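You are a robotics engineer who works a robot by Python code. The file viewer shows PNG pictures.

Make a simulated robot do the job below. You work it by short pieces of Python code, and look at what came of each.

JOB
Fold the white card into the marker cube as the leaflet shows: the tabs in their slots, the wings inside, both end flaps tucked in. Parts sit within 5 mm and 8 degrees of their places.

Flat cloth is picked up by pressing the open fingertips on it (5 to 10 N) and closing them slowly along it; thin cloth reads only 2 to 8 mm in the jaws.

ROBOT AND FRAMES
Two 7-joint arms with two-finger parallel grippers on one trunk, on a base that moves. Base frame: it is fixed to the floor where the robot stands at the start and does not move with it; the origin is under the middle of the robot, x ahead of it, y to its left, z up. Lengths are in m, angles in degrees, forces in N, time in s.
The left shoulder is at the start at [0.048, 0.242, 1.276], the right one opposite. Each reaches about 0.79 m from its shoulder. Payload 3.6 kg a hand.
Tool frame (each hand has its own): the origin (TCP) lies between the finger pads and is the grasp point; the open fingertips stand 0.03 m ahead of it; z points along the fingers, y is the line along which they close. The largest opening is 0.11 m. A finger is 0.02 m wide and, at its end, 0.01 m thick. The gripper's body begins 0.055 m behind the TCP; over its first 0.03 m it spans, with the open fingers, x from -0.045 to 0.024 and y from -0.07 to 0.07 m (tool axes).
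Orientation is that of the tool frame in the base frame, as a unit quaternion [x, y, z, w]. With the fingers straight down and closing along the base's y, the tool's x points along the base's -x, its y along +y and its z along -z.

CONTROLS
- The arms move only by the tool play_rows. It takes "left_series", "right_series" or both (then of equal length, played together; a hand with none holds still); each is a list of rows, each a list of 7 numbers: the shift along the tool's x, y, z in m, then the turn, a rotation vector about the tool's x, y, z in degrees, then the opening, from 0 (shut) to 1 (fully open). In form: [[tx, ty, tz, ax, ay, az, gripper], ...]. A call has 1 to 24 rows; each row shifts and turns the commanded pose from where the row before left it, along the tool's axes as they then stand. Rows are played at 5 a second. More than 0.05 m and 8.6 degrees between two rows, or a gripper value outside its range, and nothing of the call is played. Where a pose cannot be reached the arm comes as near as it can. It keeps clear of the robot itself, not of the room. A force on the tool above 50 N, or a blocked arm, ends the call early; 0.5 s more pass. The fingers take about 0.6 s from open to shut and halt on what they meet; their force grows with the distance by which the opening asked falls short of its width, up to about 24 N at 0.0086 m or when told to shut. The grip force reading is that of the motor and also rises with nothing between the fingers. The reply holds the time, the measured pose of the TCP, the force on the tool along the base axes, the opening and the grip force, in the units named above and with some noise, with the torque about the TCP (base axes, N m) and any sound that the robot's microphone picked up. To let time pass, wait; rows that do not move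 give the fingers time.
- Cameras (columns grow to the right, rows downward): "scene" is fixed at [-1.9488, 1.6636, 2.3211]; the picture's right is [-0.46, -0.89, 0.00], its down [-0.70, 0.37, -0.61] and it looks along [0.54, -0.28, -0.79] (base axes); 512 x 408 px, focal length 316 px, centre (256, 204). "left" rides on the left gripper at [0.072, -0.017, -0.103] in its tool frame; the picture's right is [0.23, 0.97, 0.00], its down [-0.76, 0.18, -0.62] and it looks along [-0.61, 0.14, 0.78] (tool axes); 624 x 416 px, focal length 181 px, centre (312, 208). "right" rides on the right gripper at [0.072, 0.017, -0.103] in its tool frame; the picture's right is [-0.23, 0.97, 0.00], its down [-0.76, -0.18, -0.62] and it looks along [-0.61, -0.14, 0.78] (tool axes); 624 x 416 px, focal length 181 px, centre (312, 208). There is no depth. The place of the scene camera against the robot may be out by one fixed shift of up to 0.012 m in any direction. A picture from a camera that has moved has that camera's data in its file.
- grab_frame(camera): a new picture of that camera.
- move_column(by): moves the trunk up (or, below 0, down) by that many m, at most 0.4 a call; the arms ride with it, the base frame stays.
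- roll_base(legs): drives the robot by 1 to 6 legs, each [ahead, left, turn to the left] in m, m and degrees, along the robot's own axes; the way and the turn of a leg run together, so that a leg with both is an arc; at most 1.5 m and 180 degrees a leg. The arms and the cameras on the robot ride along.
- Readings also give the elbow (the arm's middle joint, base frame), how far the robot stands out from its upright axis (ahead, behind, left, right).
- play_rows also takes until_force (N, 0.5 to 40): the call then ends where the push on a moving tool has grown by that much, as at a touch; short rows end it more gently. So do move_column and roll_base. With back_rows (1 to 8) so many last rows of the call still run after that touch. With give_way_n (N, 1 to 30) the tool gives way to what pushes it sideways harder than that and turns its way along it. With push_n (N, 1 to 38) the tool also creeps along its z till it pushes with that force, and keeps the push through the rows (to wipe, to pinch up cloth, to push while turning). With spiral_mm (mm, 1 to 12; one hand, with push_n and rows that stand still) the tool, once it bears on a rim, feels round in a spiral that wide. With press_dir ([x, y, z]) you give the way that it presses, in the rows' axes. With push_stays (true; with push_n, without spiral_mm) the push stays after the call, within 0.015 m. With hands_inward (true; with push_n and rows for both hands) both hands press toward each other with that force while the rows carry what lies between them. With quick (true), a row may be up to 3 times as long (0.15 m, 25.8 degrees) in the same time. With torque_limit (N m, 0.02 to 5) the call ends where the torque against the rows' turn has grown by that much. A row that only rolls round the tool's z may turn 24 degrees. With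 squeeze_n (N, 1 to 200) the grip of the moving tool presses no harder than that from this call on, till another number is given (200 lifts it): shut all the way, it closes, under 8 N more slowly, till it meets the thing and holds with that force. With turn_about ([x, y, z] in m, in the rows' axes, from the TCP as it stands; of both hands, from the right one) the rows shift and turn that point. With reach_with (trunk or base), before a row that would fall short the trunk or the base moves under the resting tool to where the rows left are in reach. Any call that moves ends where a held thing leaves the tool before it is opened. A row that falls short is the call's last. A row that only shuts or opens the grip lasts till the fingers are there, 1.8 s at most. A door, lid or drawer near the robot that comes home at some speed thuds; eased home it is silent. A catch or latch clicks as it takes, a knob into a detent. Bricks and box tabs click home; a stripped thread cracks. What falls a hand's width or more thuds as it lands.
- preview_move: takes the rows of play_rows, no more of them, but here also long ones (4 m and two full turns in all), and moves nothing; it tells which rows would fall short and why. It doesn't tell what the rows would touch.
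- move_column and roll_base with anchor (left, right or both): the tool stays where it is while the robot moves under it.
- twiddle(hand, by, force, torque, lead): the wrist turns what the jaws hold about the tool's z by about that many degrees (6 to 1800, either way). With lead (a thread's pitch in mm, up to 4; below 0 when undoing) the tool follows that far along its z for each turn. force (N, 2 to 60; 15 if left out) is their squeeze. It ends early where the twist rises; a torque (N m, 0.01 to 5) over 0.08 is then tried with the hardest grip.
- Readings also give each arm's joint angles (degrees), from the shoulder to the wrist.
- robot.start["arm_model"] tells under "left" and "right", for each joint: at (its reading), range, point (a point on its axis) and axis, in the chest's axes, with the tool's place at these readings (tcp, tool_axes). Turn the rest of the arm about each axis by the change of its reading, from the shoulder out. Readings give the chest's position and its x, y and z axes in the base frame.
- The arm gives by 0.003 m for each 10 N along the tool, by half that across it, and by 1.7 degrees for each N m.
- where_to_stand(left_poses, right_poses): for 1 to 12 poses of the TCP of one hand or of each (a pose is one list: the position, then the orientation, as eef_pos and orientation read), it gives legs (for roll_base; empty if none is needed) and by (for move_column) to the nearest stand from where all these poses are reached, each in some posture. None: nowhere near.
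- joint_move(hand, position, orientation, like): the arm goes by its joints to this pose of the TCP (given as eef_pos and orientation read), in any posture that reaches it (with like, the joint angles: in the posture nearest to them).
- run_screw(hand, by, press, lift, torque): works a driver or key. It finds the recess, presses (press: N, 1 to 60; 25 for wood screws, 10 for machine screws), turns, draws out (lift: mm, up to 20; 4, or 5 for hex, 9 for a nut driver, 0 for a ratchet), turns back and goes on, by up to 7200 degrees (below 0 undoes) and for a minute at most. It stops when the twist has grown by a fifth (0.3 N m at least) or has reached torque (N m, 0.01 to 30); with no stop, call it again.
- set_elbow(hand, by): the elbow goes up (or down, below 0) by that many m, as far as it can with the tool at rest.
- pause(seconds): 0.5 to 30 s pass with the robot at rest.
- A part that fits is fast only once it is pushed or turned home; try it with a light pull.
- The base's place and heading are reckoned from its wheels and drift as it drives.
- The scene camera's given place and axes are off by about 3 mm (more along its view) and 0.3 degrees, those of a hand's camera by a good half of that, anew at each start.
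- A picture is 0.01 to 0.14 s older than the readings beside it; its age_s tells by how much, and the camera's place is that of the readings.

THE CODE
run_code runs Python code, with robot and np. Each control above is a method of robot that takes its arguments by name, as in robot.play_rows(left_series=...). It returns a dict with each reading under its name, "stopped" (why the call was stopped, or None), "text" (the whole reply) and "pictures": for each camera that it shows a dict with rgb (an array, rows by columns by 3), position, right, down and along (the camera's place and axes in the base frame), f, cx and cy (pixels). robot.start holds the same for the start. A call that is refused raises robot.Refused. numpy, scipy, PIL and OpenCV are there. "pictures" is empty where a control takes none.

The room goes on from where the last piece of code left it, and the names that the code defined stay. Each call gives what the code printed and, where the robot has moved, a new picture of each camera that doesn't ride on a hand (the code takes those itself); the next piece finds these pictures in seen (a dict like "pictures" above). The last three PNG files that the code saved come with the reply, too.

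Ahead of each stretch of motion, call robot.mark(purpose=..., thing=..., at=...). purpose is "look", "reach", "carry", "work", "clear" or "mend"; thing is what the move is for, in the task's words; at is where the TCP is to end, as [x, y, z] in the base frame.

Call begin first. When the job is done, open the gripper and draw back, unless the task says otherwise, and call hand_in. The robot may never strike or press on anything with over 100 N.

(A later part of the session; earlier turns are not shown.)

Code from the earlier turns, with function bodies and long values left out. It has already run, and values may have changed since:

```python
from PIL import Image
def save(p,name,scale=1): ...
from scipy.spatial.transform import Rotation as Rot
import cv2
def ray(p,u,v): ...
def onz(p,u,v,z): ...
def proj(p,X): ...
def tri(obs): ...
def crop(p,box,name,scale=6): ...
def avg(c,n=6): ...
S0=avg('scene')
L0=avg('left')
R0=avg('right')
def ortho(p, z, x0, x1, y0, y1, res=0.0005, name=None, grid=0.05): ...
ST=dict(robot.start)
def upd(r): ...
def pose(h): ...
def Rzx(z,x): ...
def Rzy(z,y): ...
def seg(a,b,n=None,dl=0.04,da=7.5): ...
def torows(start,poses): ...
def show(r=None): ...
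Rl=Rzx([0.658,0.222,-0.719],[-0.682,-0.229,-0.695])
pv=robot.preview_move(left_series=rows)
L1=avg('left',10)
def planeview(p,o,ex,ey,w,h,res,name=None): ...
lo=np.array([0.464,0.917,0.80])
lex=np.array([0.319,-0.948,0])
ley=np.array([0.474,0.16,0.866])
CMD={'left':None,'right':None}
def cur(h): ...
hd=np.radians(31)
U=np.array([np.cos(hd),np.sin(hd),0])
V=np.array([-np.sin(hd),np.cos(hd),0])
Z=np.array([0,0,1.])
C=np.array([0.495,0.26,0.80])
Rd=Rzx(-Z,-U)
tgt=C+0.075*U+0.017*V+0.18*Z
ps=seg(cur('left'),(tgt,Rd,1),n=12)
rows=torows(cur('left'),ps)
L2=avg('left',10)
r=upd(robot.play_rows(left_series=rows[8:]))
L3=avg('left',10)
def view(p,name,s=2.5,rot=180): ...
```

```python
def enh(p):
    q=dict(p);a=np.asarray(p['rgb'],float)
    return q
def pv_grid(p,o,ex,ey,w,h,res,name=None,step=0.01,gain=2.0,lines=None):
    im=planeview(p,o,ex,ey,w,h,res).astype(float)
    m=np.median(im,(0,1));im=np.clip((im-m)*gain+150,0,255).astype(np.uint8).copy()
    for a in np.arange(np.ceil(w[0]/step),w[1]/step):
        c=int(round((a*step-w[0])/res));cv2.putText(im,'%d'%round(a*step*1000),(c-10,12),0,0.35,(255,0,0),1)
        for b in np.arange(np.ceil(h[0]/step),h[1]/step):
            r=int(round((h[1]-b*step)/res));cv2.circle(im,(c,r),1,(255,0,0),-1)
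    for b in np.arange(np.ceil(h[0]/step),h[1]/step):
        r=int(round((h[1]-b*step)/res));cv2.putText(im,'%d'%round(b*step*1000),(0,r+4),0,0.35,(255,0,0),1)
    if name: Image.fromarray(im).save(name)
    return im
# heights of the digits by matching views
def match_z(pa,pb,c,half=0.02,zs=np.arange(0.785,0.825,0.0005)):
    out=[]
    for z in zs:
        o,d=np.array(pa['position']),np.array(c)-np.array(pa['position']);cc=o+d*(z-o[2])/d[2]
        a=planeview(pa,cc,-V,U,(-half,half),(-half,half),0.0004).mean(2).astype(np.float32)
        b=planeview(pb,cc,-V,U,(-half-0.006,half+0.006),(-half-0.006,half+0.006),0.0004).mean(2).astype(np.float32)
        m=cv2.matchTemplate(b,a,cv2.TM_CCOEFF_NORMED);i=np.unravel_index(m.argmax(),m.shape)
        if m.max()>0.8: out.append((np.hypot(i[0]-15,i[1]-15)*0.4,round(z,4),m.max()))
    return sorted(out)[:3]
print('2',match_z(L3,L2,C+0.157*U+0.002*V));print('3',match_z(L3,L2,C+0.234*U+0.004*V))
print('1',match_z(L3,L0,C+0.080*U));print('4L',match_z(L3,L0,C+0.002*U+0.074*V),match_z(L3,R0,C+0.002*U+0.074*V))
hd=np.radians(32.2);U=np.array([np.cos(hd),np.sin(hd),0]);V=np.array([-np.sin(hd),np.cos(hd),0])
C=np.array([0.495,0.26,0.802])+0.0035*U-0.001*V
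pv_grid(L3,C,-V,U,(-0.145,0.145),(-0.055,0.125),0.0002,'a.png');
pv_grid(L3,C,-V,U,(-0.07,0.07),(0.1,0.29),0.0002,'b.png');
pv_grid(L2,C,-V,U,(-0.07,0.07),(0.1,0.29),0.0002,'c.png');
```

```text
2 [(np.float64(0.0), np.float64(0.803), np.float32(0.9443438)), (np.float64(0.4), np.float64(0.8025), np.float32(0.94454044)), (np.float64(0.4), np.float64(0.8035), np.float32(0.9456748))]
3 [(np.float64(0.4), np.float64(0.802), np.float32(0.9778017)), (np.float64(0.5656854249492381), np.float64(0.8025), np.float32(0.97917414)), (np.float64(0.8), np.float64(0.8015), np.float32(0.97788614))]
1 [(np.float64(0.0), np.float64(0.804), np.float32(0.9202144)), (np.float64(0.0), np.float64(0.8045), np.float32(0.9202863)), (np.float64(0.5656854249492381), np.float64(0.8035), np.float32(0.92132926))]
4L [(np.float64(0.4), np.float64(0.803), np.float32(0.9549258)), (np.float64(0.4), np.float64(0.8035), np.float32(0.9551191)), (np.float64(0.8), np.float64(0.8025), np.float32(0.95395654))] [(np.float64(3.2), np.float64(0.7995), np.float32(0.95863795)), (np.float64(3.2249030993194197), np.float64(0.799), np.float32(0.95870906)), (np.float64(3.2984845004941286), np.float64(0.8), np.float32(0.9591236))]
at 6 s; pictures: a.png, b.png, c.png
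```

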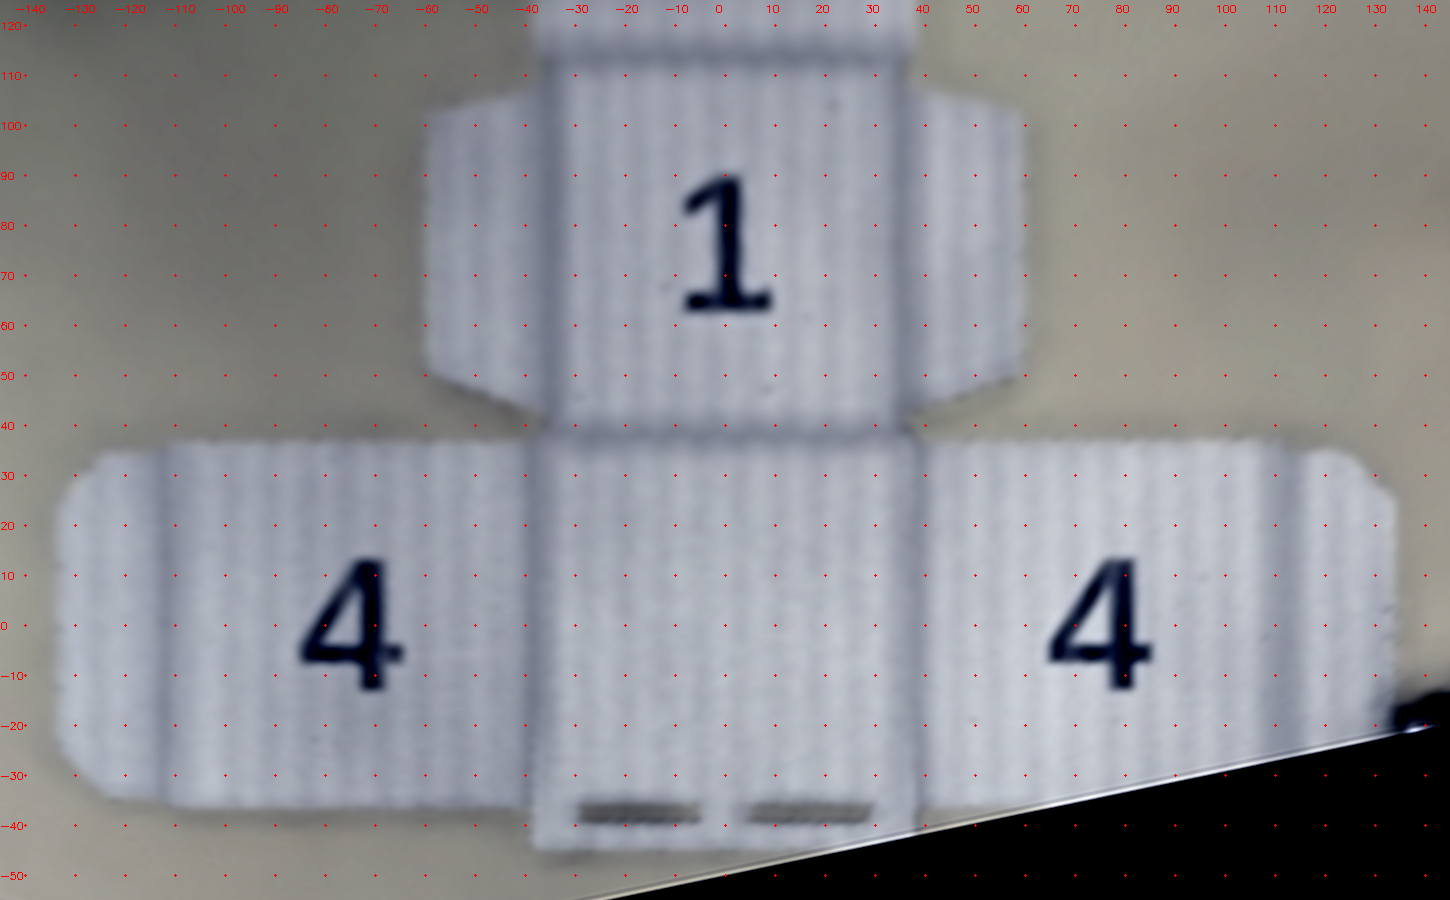

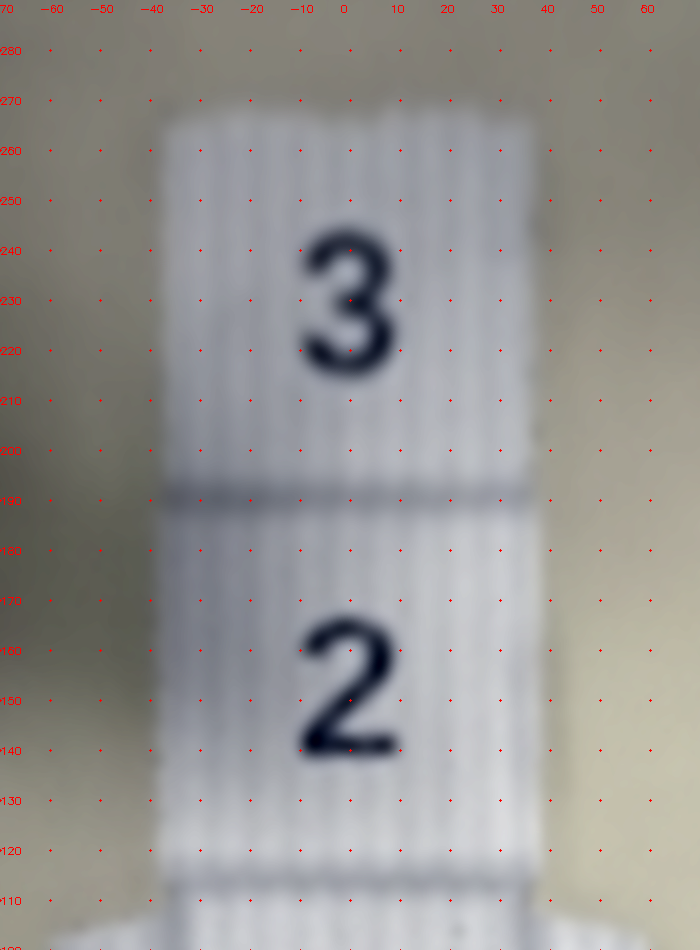

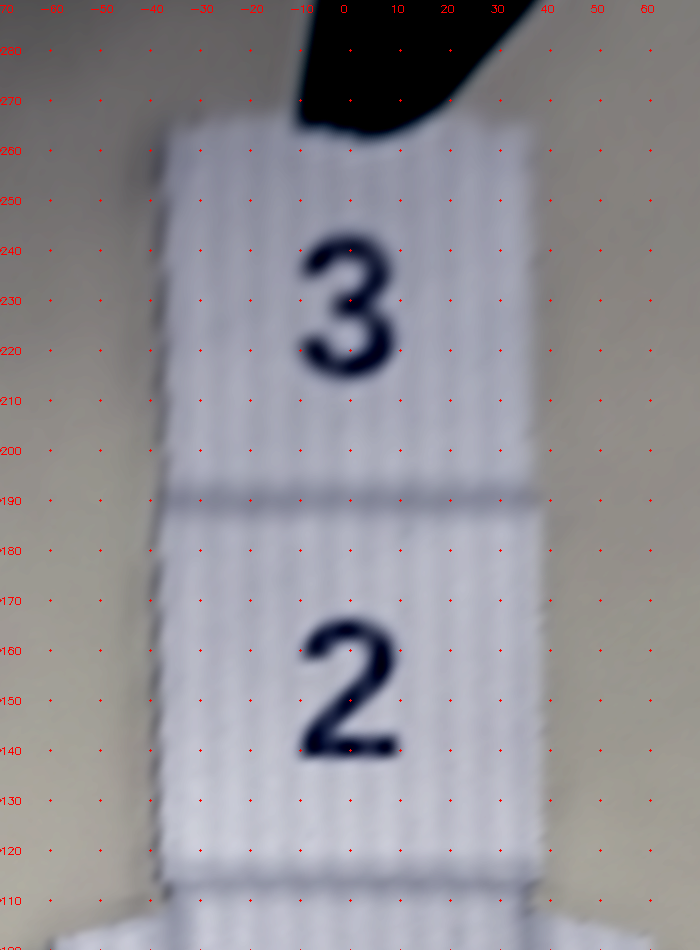

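```python
from scipy.optimize import least_squares
AM=robot.start['arm_model']
def fk(h,q,full=False):
    m=AM[h];R=np.eye(3);t=np.zeros(3);pts=[]
    for i in range(7):
        pts.append(R@np.array(m['point'][i])+t)
        ax=np.array(m['axis'][i]);Ri=Rot.from_rotvec(ax/np.linalg.norm(ax)*np.radians(q[i]-m['at'][i])).as_matrix();pi=np.array(m['point'][i])
        t=t+R@(pi-Ri@pi);R=R@Ri
    T=R@np.array(m['tool_axes']).T
    p=R@np.array(m['tcp'])+t
    return (p,T,pts) if full else (p,T)
def chest(): return np.array(ST['chest position']),np.array(ST['chest axes']).T
for h in ['left','right']:
    p,T=fk(h,ST[h+'_joint angles']);cp,cR=chest();print(cp+cR@p,ST[h+'_eef_pos'],Rot.from_matrix(cR@T).as_quat().round(3))
def ik(h,p,R,q0,ch):
    cp,cR=ch;pl=cR.T@(np.array(p)-cp);Rl=cR.T@R.as_matrix();rg=np.array(AM[h]['range'],float);q0=np.clip(q0,rg[:,0]+.1,rg[:,1]-.1)
    mid=rg.mean(1);hw=(rg[:,1]-rg[:,0])/2
    def f(q):
        a,T=fk(h,q)
        return np.r_[(a-pl)*1000,np.degrees(Rot.from_matrix(T.T@Rl).as_rotvec())*3,(q-q0)*0.02,((q-mid)/hw)**6*0.6]
    s=least_squares(f,q0,bounds=(rg[:,0],rg[:,1]),max_nfev=40)
    return s.x,np.linalg.norm(s.fun[:6])
def W(u,v,z): return np.array([C[0],C[1],ZT])+u*U+v*V+z*Z
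def D(u,v,z): return u*U+v*V+z*Z
def loc(p): 
    d=np.array(p)-np.array([C[0],C[1],ZT]);return np.array([d@U,d@V,d@Z])
ZT=0.800
sd=lambda a:np.sin(np.radians(a));cd=lambda a:np.cos(np.radians(a))
A=0.076
def edgepose(th,r=0.114):
    d=D(cd(th),0,sd(th));n=D(-sd(th),0,cd(th))
    return W(0.038,0,0.001)+r*d+0.029*n,Rzx(-n,-d)
def pinchpose(t1,t2,t3,s=0.025,tilt=20,vt=0.015):
    a1,a2,a3=t1,t1+t2,t1+t2+t3
    e=lambda a:D(cd(a),0,sd(a))
    tip=W(0.038,vt,0.001)+A*e(a1)+A*e(a2)+s*e(a3)
    z=-V*cd(tilt)+e(a3)*sd(tilt)
    return tip-0.03*z,Rzx(z,-e(a3))
def holdpose(v=-0.075,lean=50):
    z=D(0,sd(lean),-cd(lean));return W(0,v,0.01)-0.03*z,Rzx(z,Z)
def stand(u,v,dh=0,dz=0):
    b=W(u,v,0);h=hd+np.radians(dh);Rz=Rot.from_euler('z',h).as_matrix()
    return np.array([b[0],b[1],0])+Rz@np.array([0.024,0,1.2767+dz]),Rz@np.array(robot.start['chest axes']).T
def sim(h,wps,q,ch,pr=True):
    q=np.array(q,float);p,T=fk(h,q);a=(ch[0]+ch[1]@p,Rot.from_matrix(ch[1]@T),1)
    for nm,(p,R) in wps:
        e=0
        for b in seg(a,(p,R,1),dl=0.06,da=15):
            q,er=ik(h,b[0],b[1],q,ch);e=max(e,er)
        a=(p,R,1)
        el=loc(ch[0]+ch[1]@fk(h,q,True)[2][3])
        if pr: print(h,nm,q.round(0),'err %.1f'%e,'elbow',el.round(2))
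    return q
LW=[('edge0',edgepose(0)),('edge45',edgepose(45)),('edge90',edgepose(90)),('p70',pinchpose(70,0,0)),('p120',pinchpose(120,10,10)),('p200',pinchpose(90,70,40)),('p270',pinchpose(90,90,90))]
RW=[('hold',holdpose())]
for st in [(-0.46,0,0),(-0.46,0.06,0)]:
    ch=stand(*st);print(st,ch[0])
    sim('left',LW,ST['left_joint angles'],ch);sim('right',RW,ST['right_joint angles'],ch)
e1=onz(L3,817/2,0,0.8);e2=onz(L3,624,362/2,0.8);print(e1,e2,loc(e1),loc(e2))
```

```text
[0.55182664 0.31757728 0.98191016] [0.5532, 0.3157, 0.9833] [-0.266  0.964  0.001 -0.002]
[0.28107883 0.04549912 1.04250747] [0.283, 0.0441, 1.0432] [ 0.  1.  0. -0.]
(-0.46, 0, 0) [0.12955433 0.02868482 1.2767    ]
left edge0 [ 67. -16. -74.  11.  79. -68.  48.] err 47.0 elbow [-0.15  0.13  0.35]
left edge45 [ 59.   8. -85.  76.  34. -82. 104.] err 1.7 elbow [-0.16  0.25  0.29]
left edge90 [  42.    9.  -97.   81.  -21. -102.  140.] err 0.0 elbow [-0.23  0.26  0.23]
left p70 [ 51.  34. -81.  90. -90. -14. 172.] err 124.5 elbow [-0.21  0.39  0.29]
left p120 [  77.   17. -147.   69.  -99.  -96.  172.] err 121.4 elbow [-0.13  0.32  0.36]
left p200 [  72.   18. -132.   55. -133.  -85.  133.] err 9.7 elbow [-0.14  0.32  0.34]
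left p270 [  70.   28. -123.   74. -147.  -44.   47.] err 0.0 elbow [-0.16  0.37  0.34]
right hold [ 43.  31. -65.  69. -91.  59. -99.] err 0.0 elbow [-0.23 -0.38  0.26]
(-0.46, 0.06, 0) [0.09758176 0.07945641 1.2767    ]
left edge0 [ 67. -20. -82.  11.  83. -64.  52.] err 64.7 elbow [-0.16  0.17  0.35]
left edge45 [ 66.  -4. -96.  64.  41. -79. 111.] err 21.5 elbow [-0.15  0.25  0.33]
left edge90 [  48.   -3. -105.   70.  -10. -107.  147.] err 0.0 elbow [-0.21  0.26  0.24]
left p70 [ 53.  26. -83.  85. -90. -15. 172.] err 115.8 elbow [-0.2   0.41  0.28]
left p120 [  76.    9. -147.   65.  -95.  -93.  172.] err 112.3 elbow [-0.13  0.34  0.36]
left p200 [  72.   11. -132.   53. -131.  -80.  132.] err 7.0 elbow [-0.14  0.34  0.34]
left p270 [  69.   21. -122.   72. -145.  -38.   45.] err 0.0 elbow [-0.15  0.39  0.33]
right hold [  44.   37.  -66.   68.  -84.   63. -108.] err 0.0 elbow [-0.24 -0.35  0.28]
[0.39096268 0.30116182 0.8       ] [0.2270323  0.78597543 0.8       ] [-0.06960151  0.09126987  0.        ] [0.05002739 0.58887044 0.        ]
at 6 s; pictures: none, as the robot has not moved
```

```python
for nm,p,uv,z in [('wheelR',R0,(485,125),0.08),('wheelR2',R0,(700,55),0.08),('wheelL',L0,(560,68),0.08),('wheelL',L0,(580,50),0.08),('front',R0,(540,138),0.2),('front2',R0,(660,100),0.2),('frontL',L0,(500,66),0.2),('S wheel',S0,(578,297),0.07),('S wheel2',S0,(642,322),0.07),('leg',S0,(533,272),0.0),('legR',R0,(718,205),0.0)]:
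    print(nm,onz(p,uv[0]/2,uv[1]/2,z).round(3))
def pinchpose(t1,t2,t3,s=0.02,tilt=25,vt=0.015):
    a1,a2,a3=t1,t1+t2,t1+t2+t3
    e=lambda a:D(cd(a),0,sd(a))
    tip=W(0.038,vt,0.001)+A*e(a1)+A*e(a2)+s*e(a3)
    z=-V*cd(tilt)+e(a3)*sd(tilt)
    return tip-0.03*z,Rzx(z,e(a3))
mid=(W(-0.02,0.08,0.17),Rzx(D(1,-1,0),D(1,1,0)))
mid2=(W(-0.02,0.08,0.17),Rzx(D(1,-1,0),D(-1,-1,0)))
for st in [(-0.44,0,0,-0.08),(-0.44,-0.04,0,-0.08)]:
  for m in [mid,mid2]:
    LW=[('edge0',edgepose(0,.125)),('edge45',edgepose(45,.125)),('edge95',edgepose(95,.125)),('mid',m),('p70',pinchpose(70,0,0)),('p120',pinchpose(120,10,10)),('p200',pinchpose(90,70,40)),('p270',pinchpose(90,90,90))]
    ch=stand(*st);print(st,ch[0])
    sim('left',LW,ST['left_joint angles'],ch)
  sim('right',RW,ST['right_joint angles'],ch)
print(robot.where_to_stand(left_poses=[[*p,*R.as_quat()] for n,(p,R) in LW],right_poses=[[*p,*R.as_quat()] for n,(p,R) in RW])['text'])
```

```text
wheelR [ 0.132 -0.247  0.08 ]
wheelR2 [0.129 0.244 0.08 ]
wheelL [0.162 0.203 0.08 ]
wheelL [0.125 0.241 0.08 ]
front [ 0.186 -0.111  0.2  ]
front2 [0.184 0.141 0.2  ]
frontL [0.193 0.108 0.2  ]
S wheel [0.089 0.208 0.07 ]
S wheel2 [-0.218  0.018  0.07 ]
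leg [0.444 0.279 0.   ]
legR [0.431 0.277 0.   ]
(-0.44, 0, 0, -0.08) [0.1464782  0.03934234 1.1967    ]
left edge0 [ 74. -17. -69.  11.  84. -84.  53.] err 21.6 elbow [-0.12  0.12  0.31]
left edge45 [ 65.  11. -81.  90.  47. -98. 108.] err 0.0 elbow [-0.12  0.27  0.25]
left edge95 [  49.   13. -100.  101.  -12. -119.  138.] err 0.0 elbow [-0.18  0.28  0.17]
left mid [  94.   39. -142.  124.  -40.  -75.   67.] err 0.0 elbow [-0.14  0.42  0.37]
left p70 [  74.   19. -125.   53.  -93.  -94.   80.] err 0.0 elbow [-0.12  0.32  0.27]
left p120 [  75.   28. -123.   74. -124.  -93.   11.] err 0.0 elbow [-0.13  0.36  0.28]
left p200 [  82.   28. -125.   76. -148.  -75.  -40.] err 0.0 elbow [-0.12  0.37  0.32]
left p270 [  86.   37. -127.   99. -154.  -26. -130.] err 0.0 elbow [-0.14  0.41  0.34]
(-0.44, 0, 0, -0.08) [0.1464782  0.03934234 1.1967    ]
left edge0 [ 74. -17. -69.  11.  84. -84.  53.] err 21.6 elbow [-0.12  0.12  0.31]
left edge45 [ 65.  11. -81.  90.  47. -98. 108.] err 0.0 elbow [-0.12  0.27  0.25]
left edge95 [  49.   13. -100.  101.  -12. -119.  138.] err 0.0 elbow [-0.18  0.28  0.17]
left mid [ 17.  45. -49. 124. -27. -15. 163.] err 0.0 elbow [-0.33  0.45  0.17]
left p70 [  82.   13. -147.   65.   50.  110.  172.] err 46.3 elbow [-0.1  0.3  0.3]
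left p120 [  76.   27. -126.   74.    3.   94.  133.] err 9.6 elbow [-0.13  0.36  0.29]
left p200 [  77.   31. -114.   76.  -20.   74.  106.] err 0.0 elbow [-0.13  0.38  0.3 ]
left p270 [  69.   43. -103.   99.  -37.   27.   77.] err 0.0 elbow [-0.17  0.43  0.28]
right hold [ 47.  40. -66.  90. -96.  59. -81.] err 0.0 elbow [-0.22 -0.42  0.21]
(-0.44, -0.04, 0, -0.08) [0.16779325 0.00549462 1.1967    ]
left edge0 [ 75. -14. -74.  11.  91. -86.  51.] err 11.8 elbow [-0.11  0.1   0.31]
left edge45 [ 67.  18. -83.  96.  49. -96. 109.] err 0.0 elbow [-0.12  0.27  0.26]
left edge95 [  49.   20. -100.  106.  -14. -117.  139.] err 0.0 elbow [-0.19  0.28  0.18]
left mid [  93.   49. -141.  125.  -51.  -66.   68.] err 0.0 elbow [-0.18  0.43  0.37]
left p70 [  73.   24. -121.   54.  -98.  -96.   84.] err 0.0 elbow [-0.13  0.3   0.27]
left p120 [  73.   33. -119.   74. -128.  -97.   16.] err 0.0 elbow [-0.15  0.35  0.28]
left p200 [  82.   33. -123.   76. -150.  -79.  -37.] err 0.0 elbow [-0.13  0.35  0.32]
left p270 [  88.   42. -130.   99. -156.  -31. -128.] err 0.0 elbow [-0.15  0.39  0.35]
(-0.44, -0.04, 0, -0.08) [0.16779325 0.00549462 1.1967    ]
left edge0 [ 75. -14. -74.  11.  91. -86.  51.] err 11.8 elbow [-0.11  0.1   0.31]
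left edge45 [ 67.  18. -83.  96.  49. -96. 109.] err 0.0 elbow [-0.12  0.27  0.26]
left edge95 [  49.   20. -100.  106.  -14. -117.  139.] err 0.0 elbow [-0.19  0.28  0.18]
left mid [ 11.  49. -40. 125. -29.  -7. 163.] err 0.0 elbow [-0.35  0.43  0.18]
left p70 [  81.   17. -147.   62.   43.  116.  172.] err 47.3 elbow [-0.11  0.28  0.3 ]
left p120 [  76.   32. -126.   74.   -3.   99.  133.] err 8.4 elbow [-0.14  0.35  0.29]
left p200 [  76.   36. -113.   76.  -25.   79.  104.] err 0.0 elbow [-0.15  0.36  0.3 ]
left p270 [  67.   48. -100.   99.  -39.   34.   73.] err 0.0 elbow [-0.2   0.42  0.29]
right hold [  47.   35.  -66.   90. -101.   58.  -75.] err 0.0 elbow [-0.21 -0.44  0.2 ]
legs: [[0.225, -0.075, 0.0], [0.0, 0.0, 15.0]]
by: -0.1
at 6 s; pictures: scene
```

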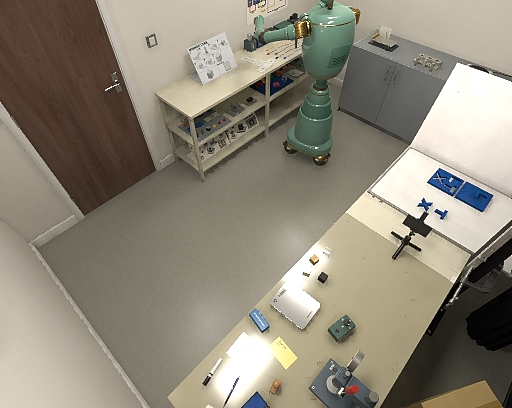

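```python
robot.mark(purpose='reach',thing='white card',at=list(ST['left_eef_pos']))
r=upd(robot.roll_base(legs=[[0.154,-0.032,31.0]],anchor='left'));print(r['text'])
if r['stopped'] is None:
    r=upd(robot.move_column(by=-0.07,anchor='left'));print(r['text'])
L4=avg('left',10);R4=avg('right',10)
pv_grid(L4,C,-V,U,(-0.145,0.145),(-0.055,0.28),0.00028,'a.png');
view(R4,'b.png',2)
```

```text
t: 11.4
left_eef_pos: [0.5511, 0.3237, 0.9826]
left_orientation: [-0.277, 0.961, 0.0, 0.0]
left_wrist_force: [0.7, 0.2, -0.7]
left_moment: [0.06, 0.01, 0.03]
left_opening: 0.11
left_finger_force: 0.1
left_joint angles: [67.3, 13.8, -68.3, 80.1, 103.1, -121.9, 101.2]
left_elbow: [0.2815, 0.4345, 1.146]
right_eef_pos: [0.3744, 0.1981, 1.0432]
right_orientation: [-0.275, 0.962, 0.001, 0.0]
right_wrist_force: [0.4, 0.5, 0.3]
right_moment: [-0.01, 0.02, -0.01]
right_opening: 0.1101
right_finger_force: 0.1
right_joint angles: [93.0, 3.7, -97.1, 115.2, -125.8, 101.4, -99.6]
right_elbow: [0.5873, 0.0014, 1.2642]
trunk travel left (down, up): [-0.391, 0.372]
robot x, y, heading: [0.1586, 0.0155, 32.0]
stands out: [0.553, 0.285, 0.363, 0.304]
chest position: [0.1823, 0.0278, 1.2766]
chest axes: [[0.8462, 0.5271, -0.0786], [-0.5287, 0.8488, 0.0002], [0.0668, 0.0414, 0.9969]]
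t: 13.0
left_eef_pos: [0.5511, 0.3237, 0.9827]
left_orientation: [-0.277, 0.961, 0.0, 0.0]
left_wrist_force: [-0.1, 0.3, -0.3]
left_moment: [-0.01, -0.04, 0.0]
left_opening: 0.11
left_finger_force: 0.0
left_joint angles: [79.1, 16.8, -70.4, 88.7, 118.0, -129.2, 113.4]
left_elbow: [0.3, 0.4616, 1.1153]
right_eef_pos: [0.3777, 0.2013, 0.9637]
right_orientation: [-0.274, 0.962, -0.005, -0.016]
right_wrist_force: [-0.4, 0.1, -0.9]
right_moment: [-0.03, 0.01, -0.02]
right_opening: 0.1101
right_finger_force: 0.0
right_joint angles: [100.3, 2.4, -102.0, 116.2, -118.5, 92.4, -94.0]
right_elbow: [0.5993, 0.0194, 1.2159]
trunk travel left (down, up): [-0.321, 0.442]
robot x, y, heading: [0.1586, 0.0155, 32.0]
stands out: [0.555, 0.285, 0.376, 0.301]
chest position: [0.1979, 0.0374, 1.2071]
chest axes: [[0.8417, 0.524, -0.13], [-0.5285, 0.8489, -0.0001], [0.1104, 0.0688, 0.9915]]
at 13 s; pictures: scene, a.png, b.png
```

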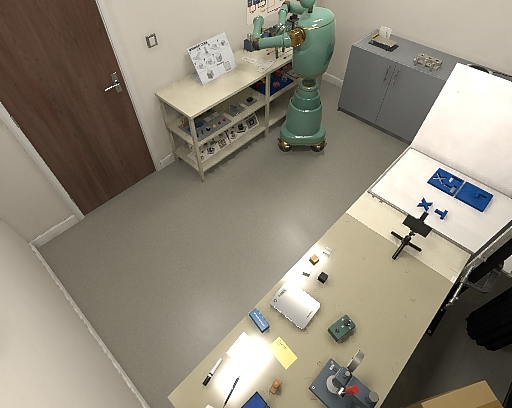

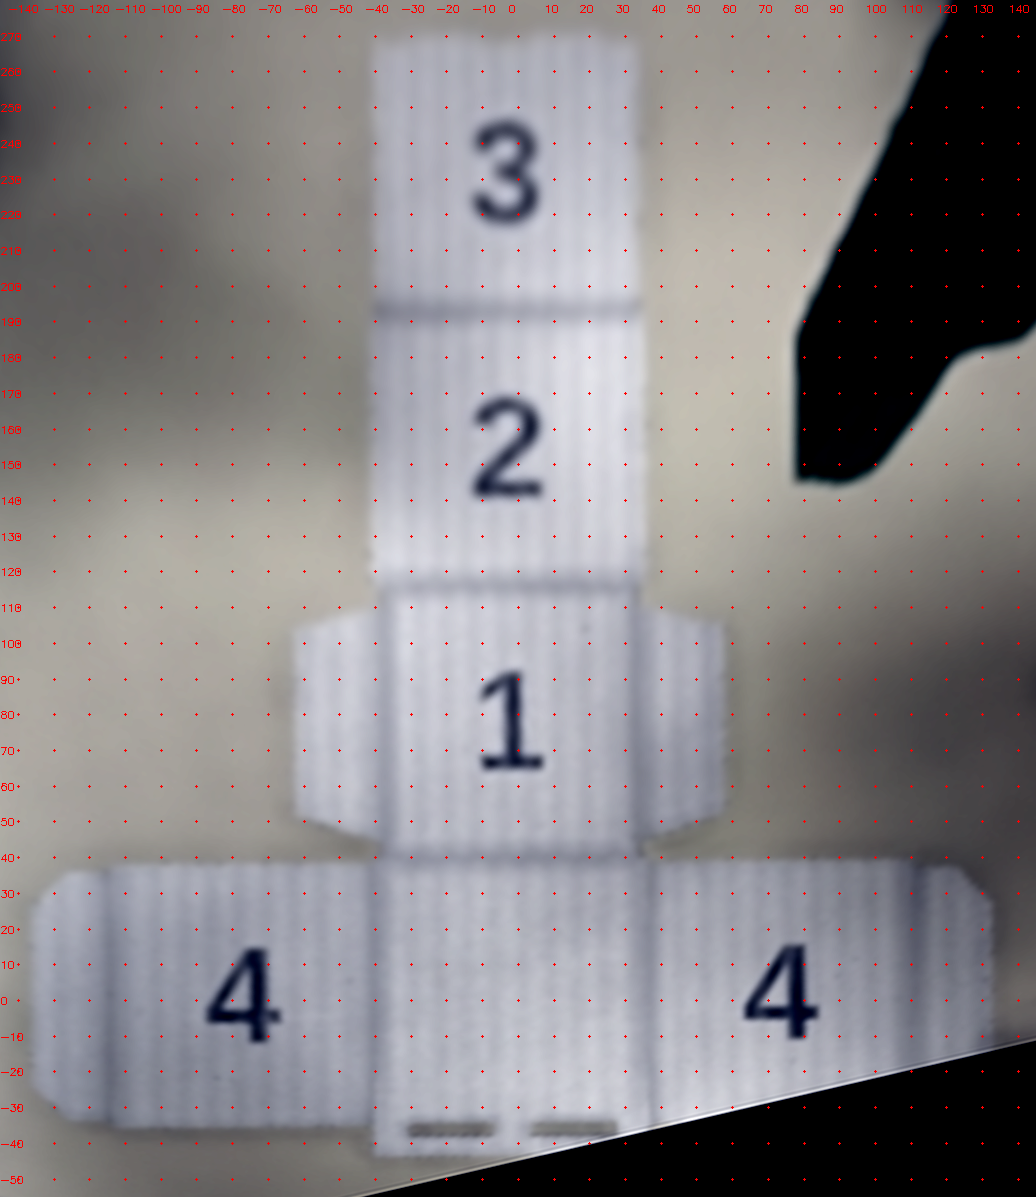

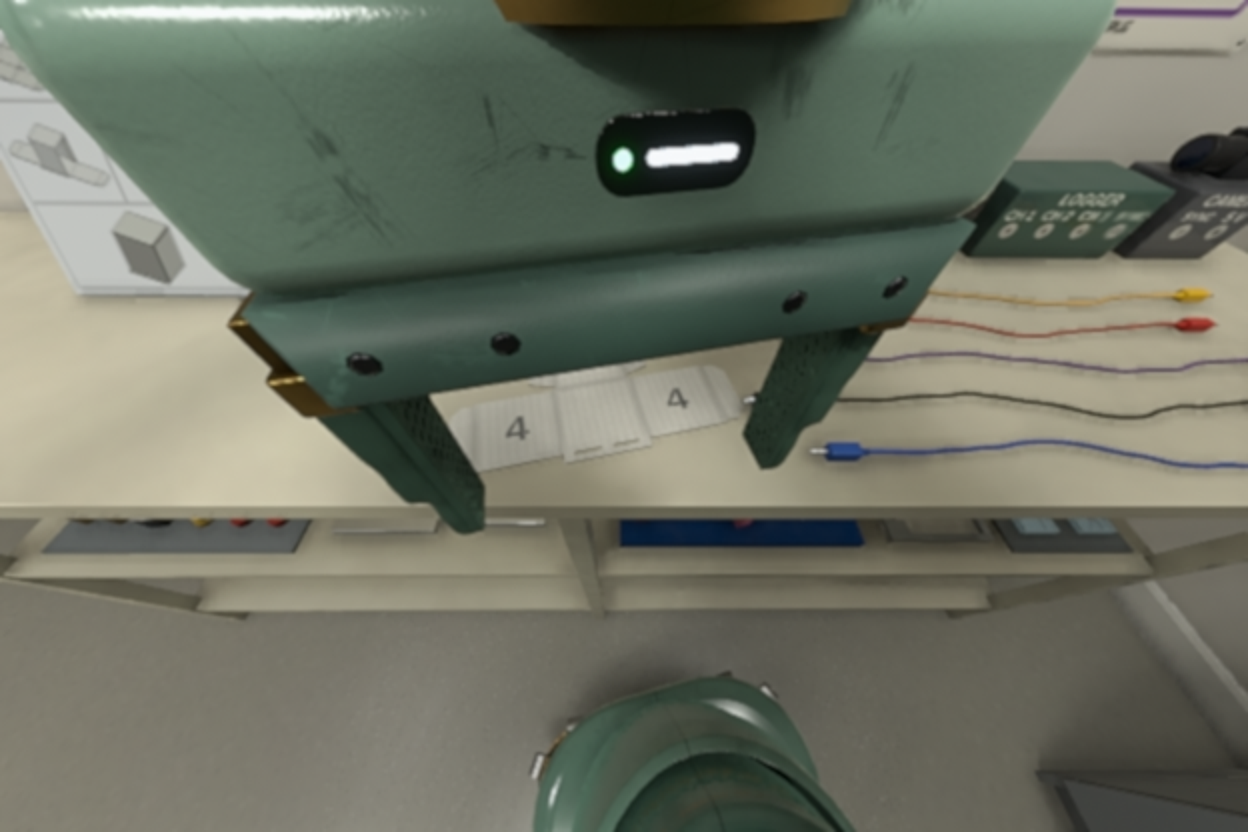

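```python
RES=0.0004;TW=(-0.15,0.15);TH=(-0.06,0.29)
def feat(im):
    im=im.astype(np.float32);g=im[...,2]/(im.mean(2)+1)*300+im.mean(2)
    return cv2.GaussianBlur(g,(0,0),1.5)-cv2.GaussianBlur(g,(0,0),12)
TPL=feat(planeview(L3,C,-V,U,TW,TH,RES))
def register(p,boxes,z=None):
    # boxes: (u0,u1,v0,v1) in card frame; returns du,dv,dyaw,scale
    o=np.array([C[0],C[1],C[2] if z is None else z])
    im=feat(planeview(p,o,-V,U,TW,TH,RES))
    vv,uu=np.meshgrid(-np.arange(TW[0],TW[1],RES),np.arange(TH[1],TH[0],-RES));m=np.zeros(uu.shape,bool)
    for b in boxes: m|=(uu>b[0])&(uu<b[1])&(vv>b[2])&(vv<b[3])
    m[::2]=False;m[:,::2]=False
    u_,v_,t=uu[m],vv[m],TPL[m];t=(t-t.mean())/t.std()
    from scipy.ndimage import map_coordinates as mc
    def f(x):
        c,s=np.cos(np.radians(x[2]))*(1+x[3]/100),np.sin(np.radians(x[2]))*(1+x[3]/100)
        a=c*u_-s*v_+x[0]/1000;b=s*u_+c*v_+x[1]/1000
        y=mc(im,[(TH[1]-a)/RES,(-b-TW[0])/RES],order=1);return (y-y.mean())/y.std()-t
    s=least_squares(f,np.full(4,0.01),diff_step=None,x_scale=1,jac=lambda x:np.stack([(f(x+e*0.05)-f(x-e*0.05))/0.1 for e in np.eye(4)],1))
    return s.x.round(2),round(1-np.mean(s.fun**2)/2,2)
x,sc=register(L4,[(-0.05,0.28,-0.02,0.05),(-0.015,0.11,-0.1,0.145),(0,0.28,-0.045,0.045)]);print(x,sc)
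C=C+x[0]/1000*U+x[1]/1000*V;hd+=np.radians(x[2]);U=np.array([np.cos(hd),np.sin(hd),0]);V=np.array([-np.sin(hd),np.cos(hd),0])
print(C,np.degrees(hd))
print('R4',register(R4,[(-0.05,0.045,-0.125,0.10)]))
def go(left=None,right=None,preview=False,keep=False,**kw):
    n=max(len(left or []),len(right or []));S={};E={}
    for h,ps in (('left',left),('right',right)):
        if ps:
            ps=list(ps)+[ps[-1]]*(n-len(ps));S[h]=torows(cur(h),ps);E[h]=ps
    if preview:
        print('preview',n,robot.preview_move(**{h+'_series':S[h][:24] for h in S})['text']);return
    k=int(np.ceil(n/24));m=int(np.ceil(n/k))
    for i in range(0,n,m):
        r=upd(robot.play_rows(**{h+'_series':S[h][i:i+m] for h in S},**kw))
        for h in S: CMD[h]=E[h][min(n,i+m)-1]
        if r['stopped']:
            for h in S: CMD[h]=(*pose(h),CMD[h][2])
            break
    rep(r);return r
KNOWN=set(robot.start.keys())
def rep(r):
    print('t',ST['t'],'stopped:',r['stopped'],{k:v for k,v in r.items() if k not in KNOWN and 'allow a turn' not in k})
    for h in ['left','right']:
        p,R=pose(h);c=cur(h);F=np.array(ST[h+'_wrist_force']);M=np.array(ST[h+'_moment']);B=np.stack([U,V,Z])
        print(' ',h,'tip',(loc(p+R.apply([0,0,.03]))*1000).round(1),'err',(B@(p-c[0])*1000).round(1),np.degrees(B@(R*c[1].inv()).as_rotvec()).round(1),'F',(B@F).round(1),'M',(B@M).round(2),'open',ST[h+'_opening'],ST[h+'_finger_force'],'q',np.round(ST[h+'_joint angles']).astype(int))
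def sync(h): CMD[h]=(*pose(h),cur(h)[2])
def path(h,wps,ns=None,**kw):
    a=cur(h);out=[]
    for i,b in enumerate(wps):
        out+=seg(a,b,n=None if ns is None else ns[i],**kw);a=b
    return out
def curve(h,wps,n):
    # smooth Bezier through control poses with ease-out
    ctl=[cur(h)]+list(wps);out=[]
    for t in np.arange(1,n+1)/n:
        t=0.6*t+0.4*(3*t*t-2*t**3);c=ctl
        while len(c)>1: c=[(np.array(a[0])*(1-t)+np.array(b[0])*t,a[1]*Rot.from_rotvec((a[1].inv()*b[1]).as_rotvec()*t),a[2]*(1-t)+b[2]*t) for a,b in zip(c[:-1],c[1:])]
        out.append(c[0])
    return out
def lim(h,ps):
    r=np.array(torows(cur(h),ps));print(h,len(r),'max step',np.linalg.norm(r[:,:3],axis=1).max().round(3),np.linalg.norm(r[:,3:6],axis=1).max().round(1))
G=lambda w:w/0.11
ph,Rh=holdpose(-0.058,48);pe,Re=edgepose(0,0.118)
pr=curve('right',[(ph+D(-0.02,-0.02,0.09),Rzx(D(0,.4,-1),D(-.5,1,0)),G(0.05)),(ph+0.010*Z,Rh,G(0.035))],20)
pl=curve('left',[(pe+0.07*Z,Re,G(0.092)),(pe+0.012*Z,Re,G(0.092))],20)
lim('left',pl);lim('right',pr)
go(left=pl,right=pr,preview=True)
go(left=[(*edgepose(t,0.118),0.7) for t in range(0,101,10)],right=[(ph,Rh,0.3)],preview=True)
```

```text
[ 3.82  1.93  0.23 -0.86] 0.84
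[0.50069856 0.26468761 0.802     ] 32.43
R4 (array([-6.07,  1.81, -0.33, -0.39]), np.float32(0.32))
left 20 max step 0.011 0.0
right 20 max step 0.015 6.2
preview 20 every row is in reach
preview 11 every row is in reach
at 13 s; pictures: scene
```

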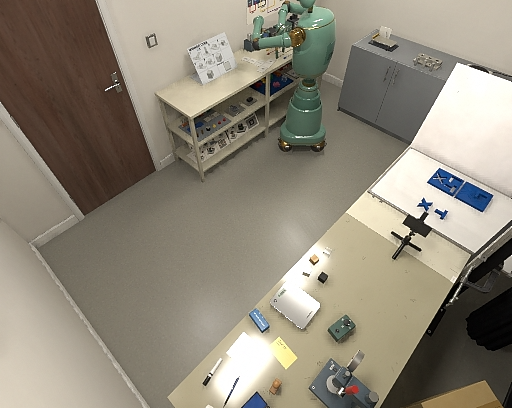

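```python
def feat(im):
    im=im.astype(np.float32);m=im.mean(2)
    valid=cv2.erode((cv2.medianBlur(m.astype(np.uint8),21)>100).astype(np.uint8),np.ones((15,15),np.uint8)).astype(np.float32)
    g=im[...,2]/(m+1)*300+np.log(m+20)*150
    lo=cv2.GaussianBlur(g*valid,(0,0),10)/(cv2.GaussianBlur(valid,(0,0),10)+1e-3)
    return (cv2.GaussianBlur(g,(0,0),1.5)-lo)*valid
h0=np.radians(32.2);U0=np.array([np.cos(h0),np.sin(h0),0]);V0=np.array([-np.sin(h0),np.cos(h0),0]);C0=np.array([0.495,0.26,0.802])+0.0035*U0-0.001*V0
TPL=feat(planeview(L3,C0,-V0,U0,TW,TH,RES))
def setframe(du,dv,dyaw):
    global C,hd,U,V
    C=C+du/1000*U+dv/1000*V;hd+=np.radians(dyaw);U=np.array([np.cos(hd),np.sin(hd),0]);V=np.array([-np.sin(hd),np.cos(hd),0])
x,sc=register(L4,[(-0.045,0.11,-0.125,0.145),(0,0.28,-0.045,0.045)]);print(x,sc);setframe(*x[:3])
print('R4',register(R4,[(-0.05,0.045,-0.125,0.10)]))
ph,Rh=holdpose(-0.058,48);pe,Re=edgepose(0,0.118)
pr=curve('right',[(ph+D(-0.02,-0.02,0.09),Rzx(D(0,.4,-1),D(-.5,1,0)),G(0.05)),(ph+0.010*Z,Rh,G(0.035))],17)
pl=curve('left',[(pe+0.07*Z,Re,G(0.092)),(pe+0.012*Z,Re,G(0.092))],17)
robot.mark(purpose='reach',thing='white card: right hand to hold an end flap, left hand to panel 2',at=pe.tolist())
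go(left=pl,right=pr)
L5=avg('left',10);R5=avg('right',10)
view(L5,'a.png',2);view(R5,'b.png',2,0)
pv_grid(L5,C,-V,U,(-0.08,0.08),(0.04,0.23),0.0002,'c.png');
```

```text
[-2.17 -0.02  0.04  0.4 ] 0.89
R4 (array([-4.21,  1.84, -0.2 , -0.09]), np.float32(0.88))
t 17.3 stopped: None {}
  left tip [159.8   0.7  12.1] err [3.7 0.6 0.1] [ 0.3 -0.2  0.1] F [1.1 0.1 1. ] M [-0.01  0.02  0.01] open 0.093 0.1 q [  70   -2  -67   43   86 -103   74]
  right tip [ -2.5 -58.4  17.5] err [-2.4 -0.4 -2.6] [ 0.3  0.2 -0. ] F [-0.  -0.6  0.5] M [-0.01 -0.01  0.03] open 0.0363 0.1 q [  55   40  -78  100 -102   48  -62]
at 17 s; pictures: scene, a.png, b.png, c.png
```

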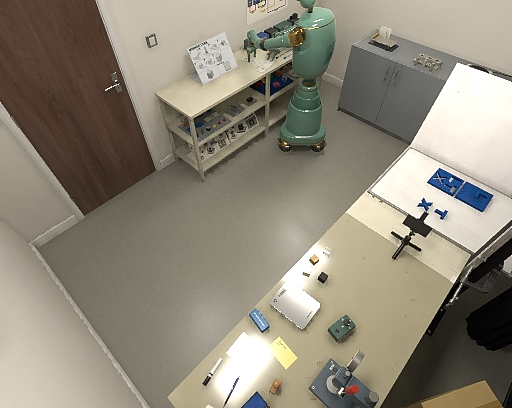

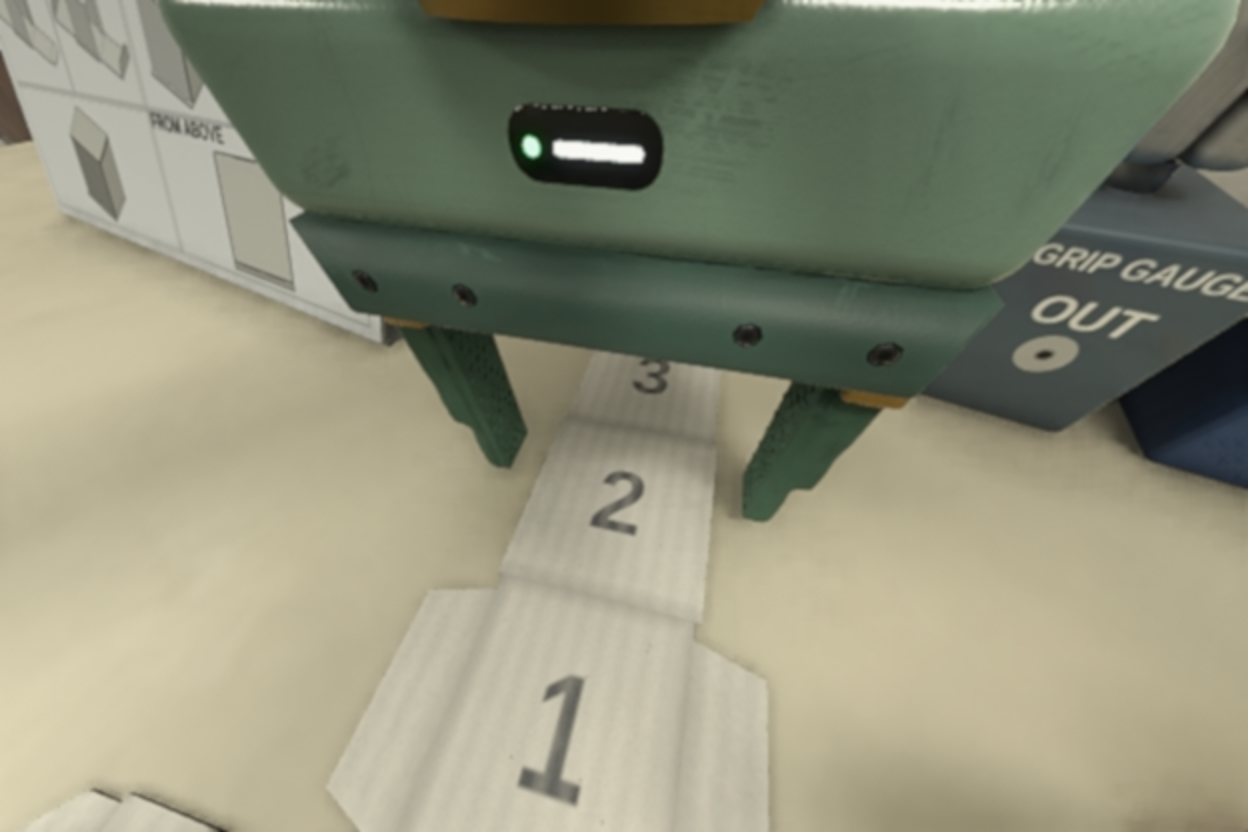

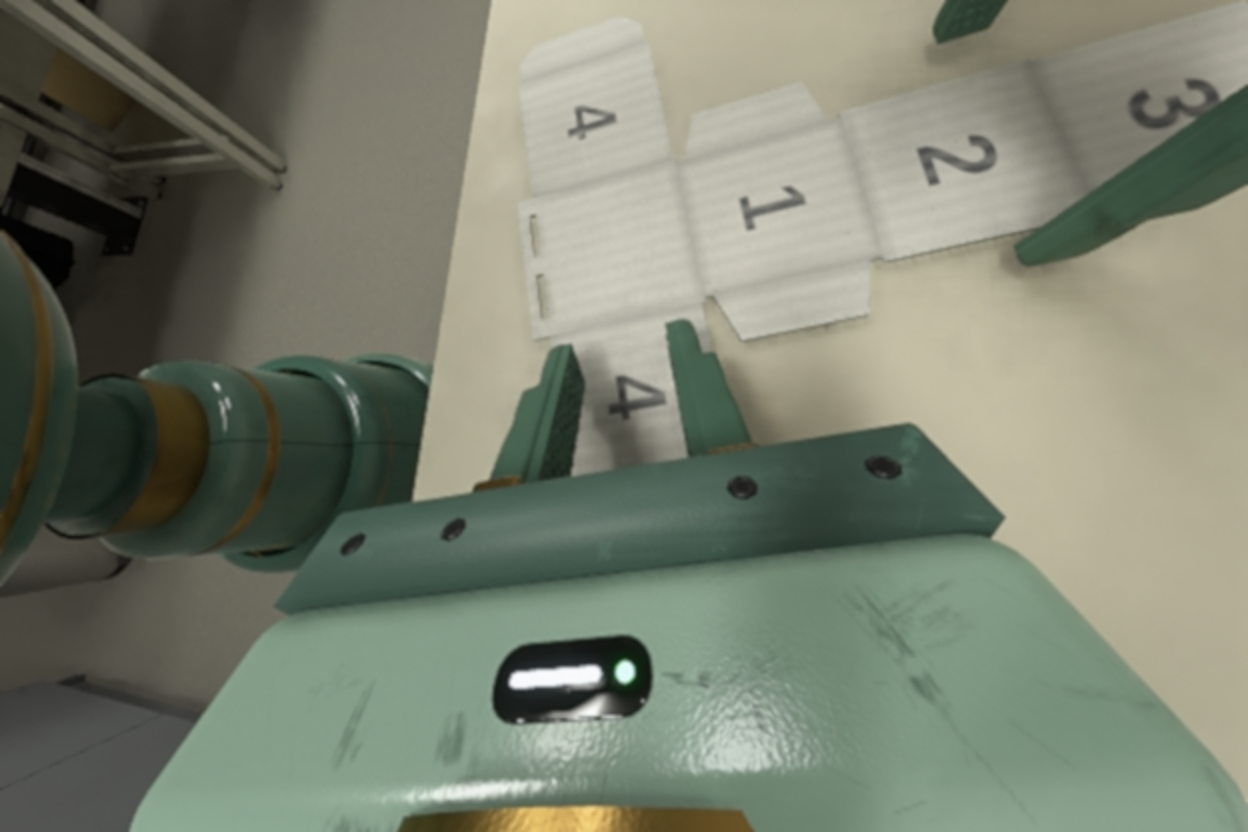

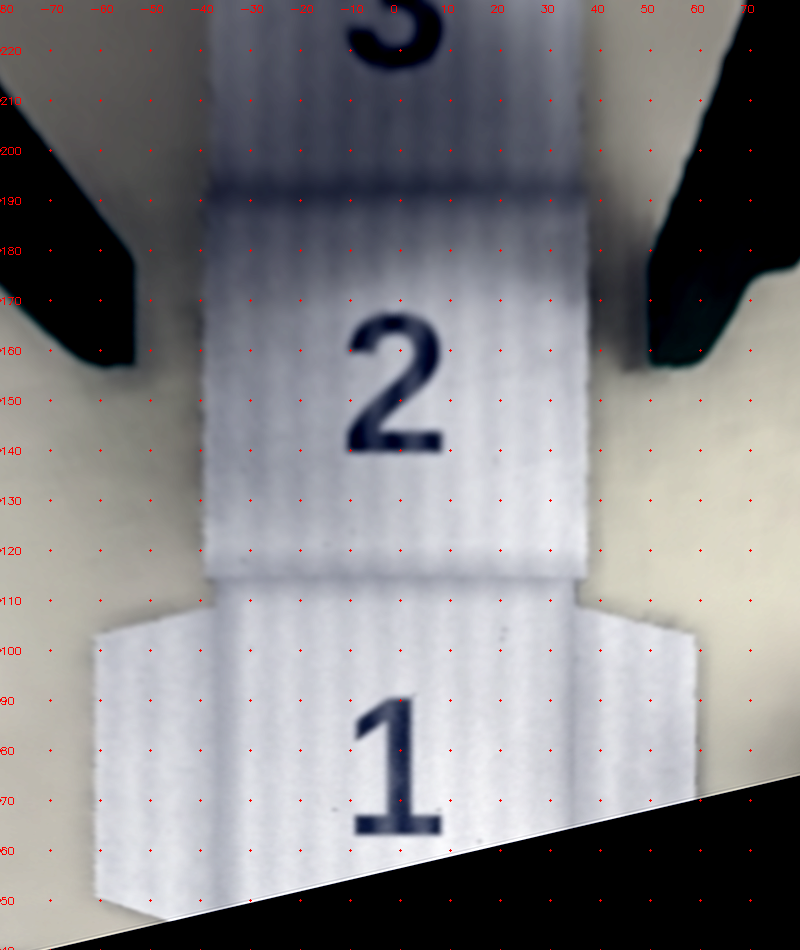

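```python
def shift(h,d,n,g=None):
    p,R,g0=cur(h);return seg((p,R,g0),(p+np.array(d),R,g0 if g is None else g),n=n)
sync('left');sync('right')
robot.mark(purpose='work',thing='white card (hold the end flap down)',at=ph.tolist())
go(right=path('right',[(ph-0.005*Z,Rh,G(0.035))],[14]),until_force=4)
robot.mark(purpose='reach',thing='white card, panel 2',at=pe.tolist())
go(left=path('left',[(pe-0.004*Z+0.002*U+0.0005*V,Re,G(0.092))],[20]),until_force=2.5)
L6=avg('left',6);R6=avg('right',6)
view(L6,'a.png',2);view(R6,'b.png',2,0)
```

```text
t 20.5 stopped: None {}
  left tip [159.7   0.8  12.2] err [-0.1  0.1  0.1] [0. 0. 0.] F [ 0.2 -0.  -0.4] M [-0.01 -0.01  0.  ] open 0.093 0.1 q [  70   -2  -67   43   86 -103   74]
  right tip [  0.9 -59.    9.7] err [ 1.  -0.9  4.7] [-0.1 -0.   0.1] F [-0.5  0.4  3.8] M [0.06 0.02 0.  ] open 0.0363 0.0 q [  54   39  -78   98 -102   48  -64]
t 24.4 stopped: stopped in row 17 (left hand): the force on the tool changed by as much as was asked; the commanded pose now lies on the row's line, as far along as the tool got {'stopped in row 17 (left hand)': "the force on the tool changed by as much as was asked; the commanded pose now lies on the row's line, as far along as the tool got"}
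  left tip [155.8   1.1  -0.3] err [0. 0. 0.] [0. 0. 0.] F [-1.4  0.1  1.1] M [-0.02  0.04 -0.05] open 0.0928 0.0 q [  69   -3  -67   42   85 -101   72]
  right tip [  1.3 -59.1   9.6] err [ 1.3 -1.   4.7] [-0.2 -0.1  0.1] F [-0.1 -0.4  1.2] M [ 0.03 -0.02  0.03] open 0.0363 0.1 q [  54   39  -78   98 -102   48  -64]
at 24 s; pictures: scene, a.png, b.png
```

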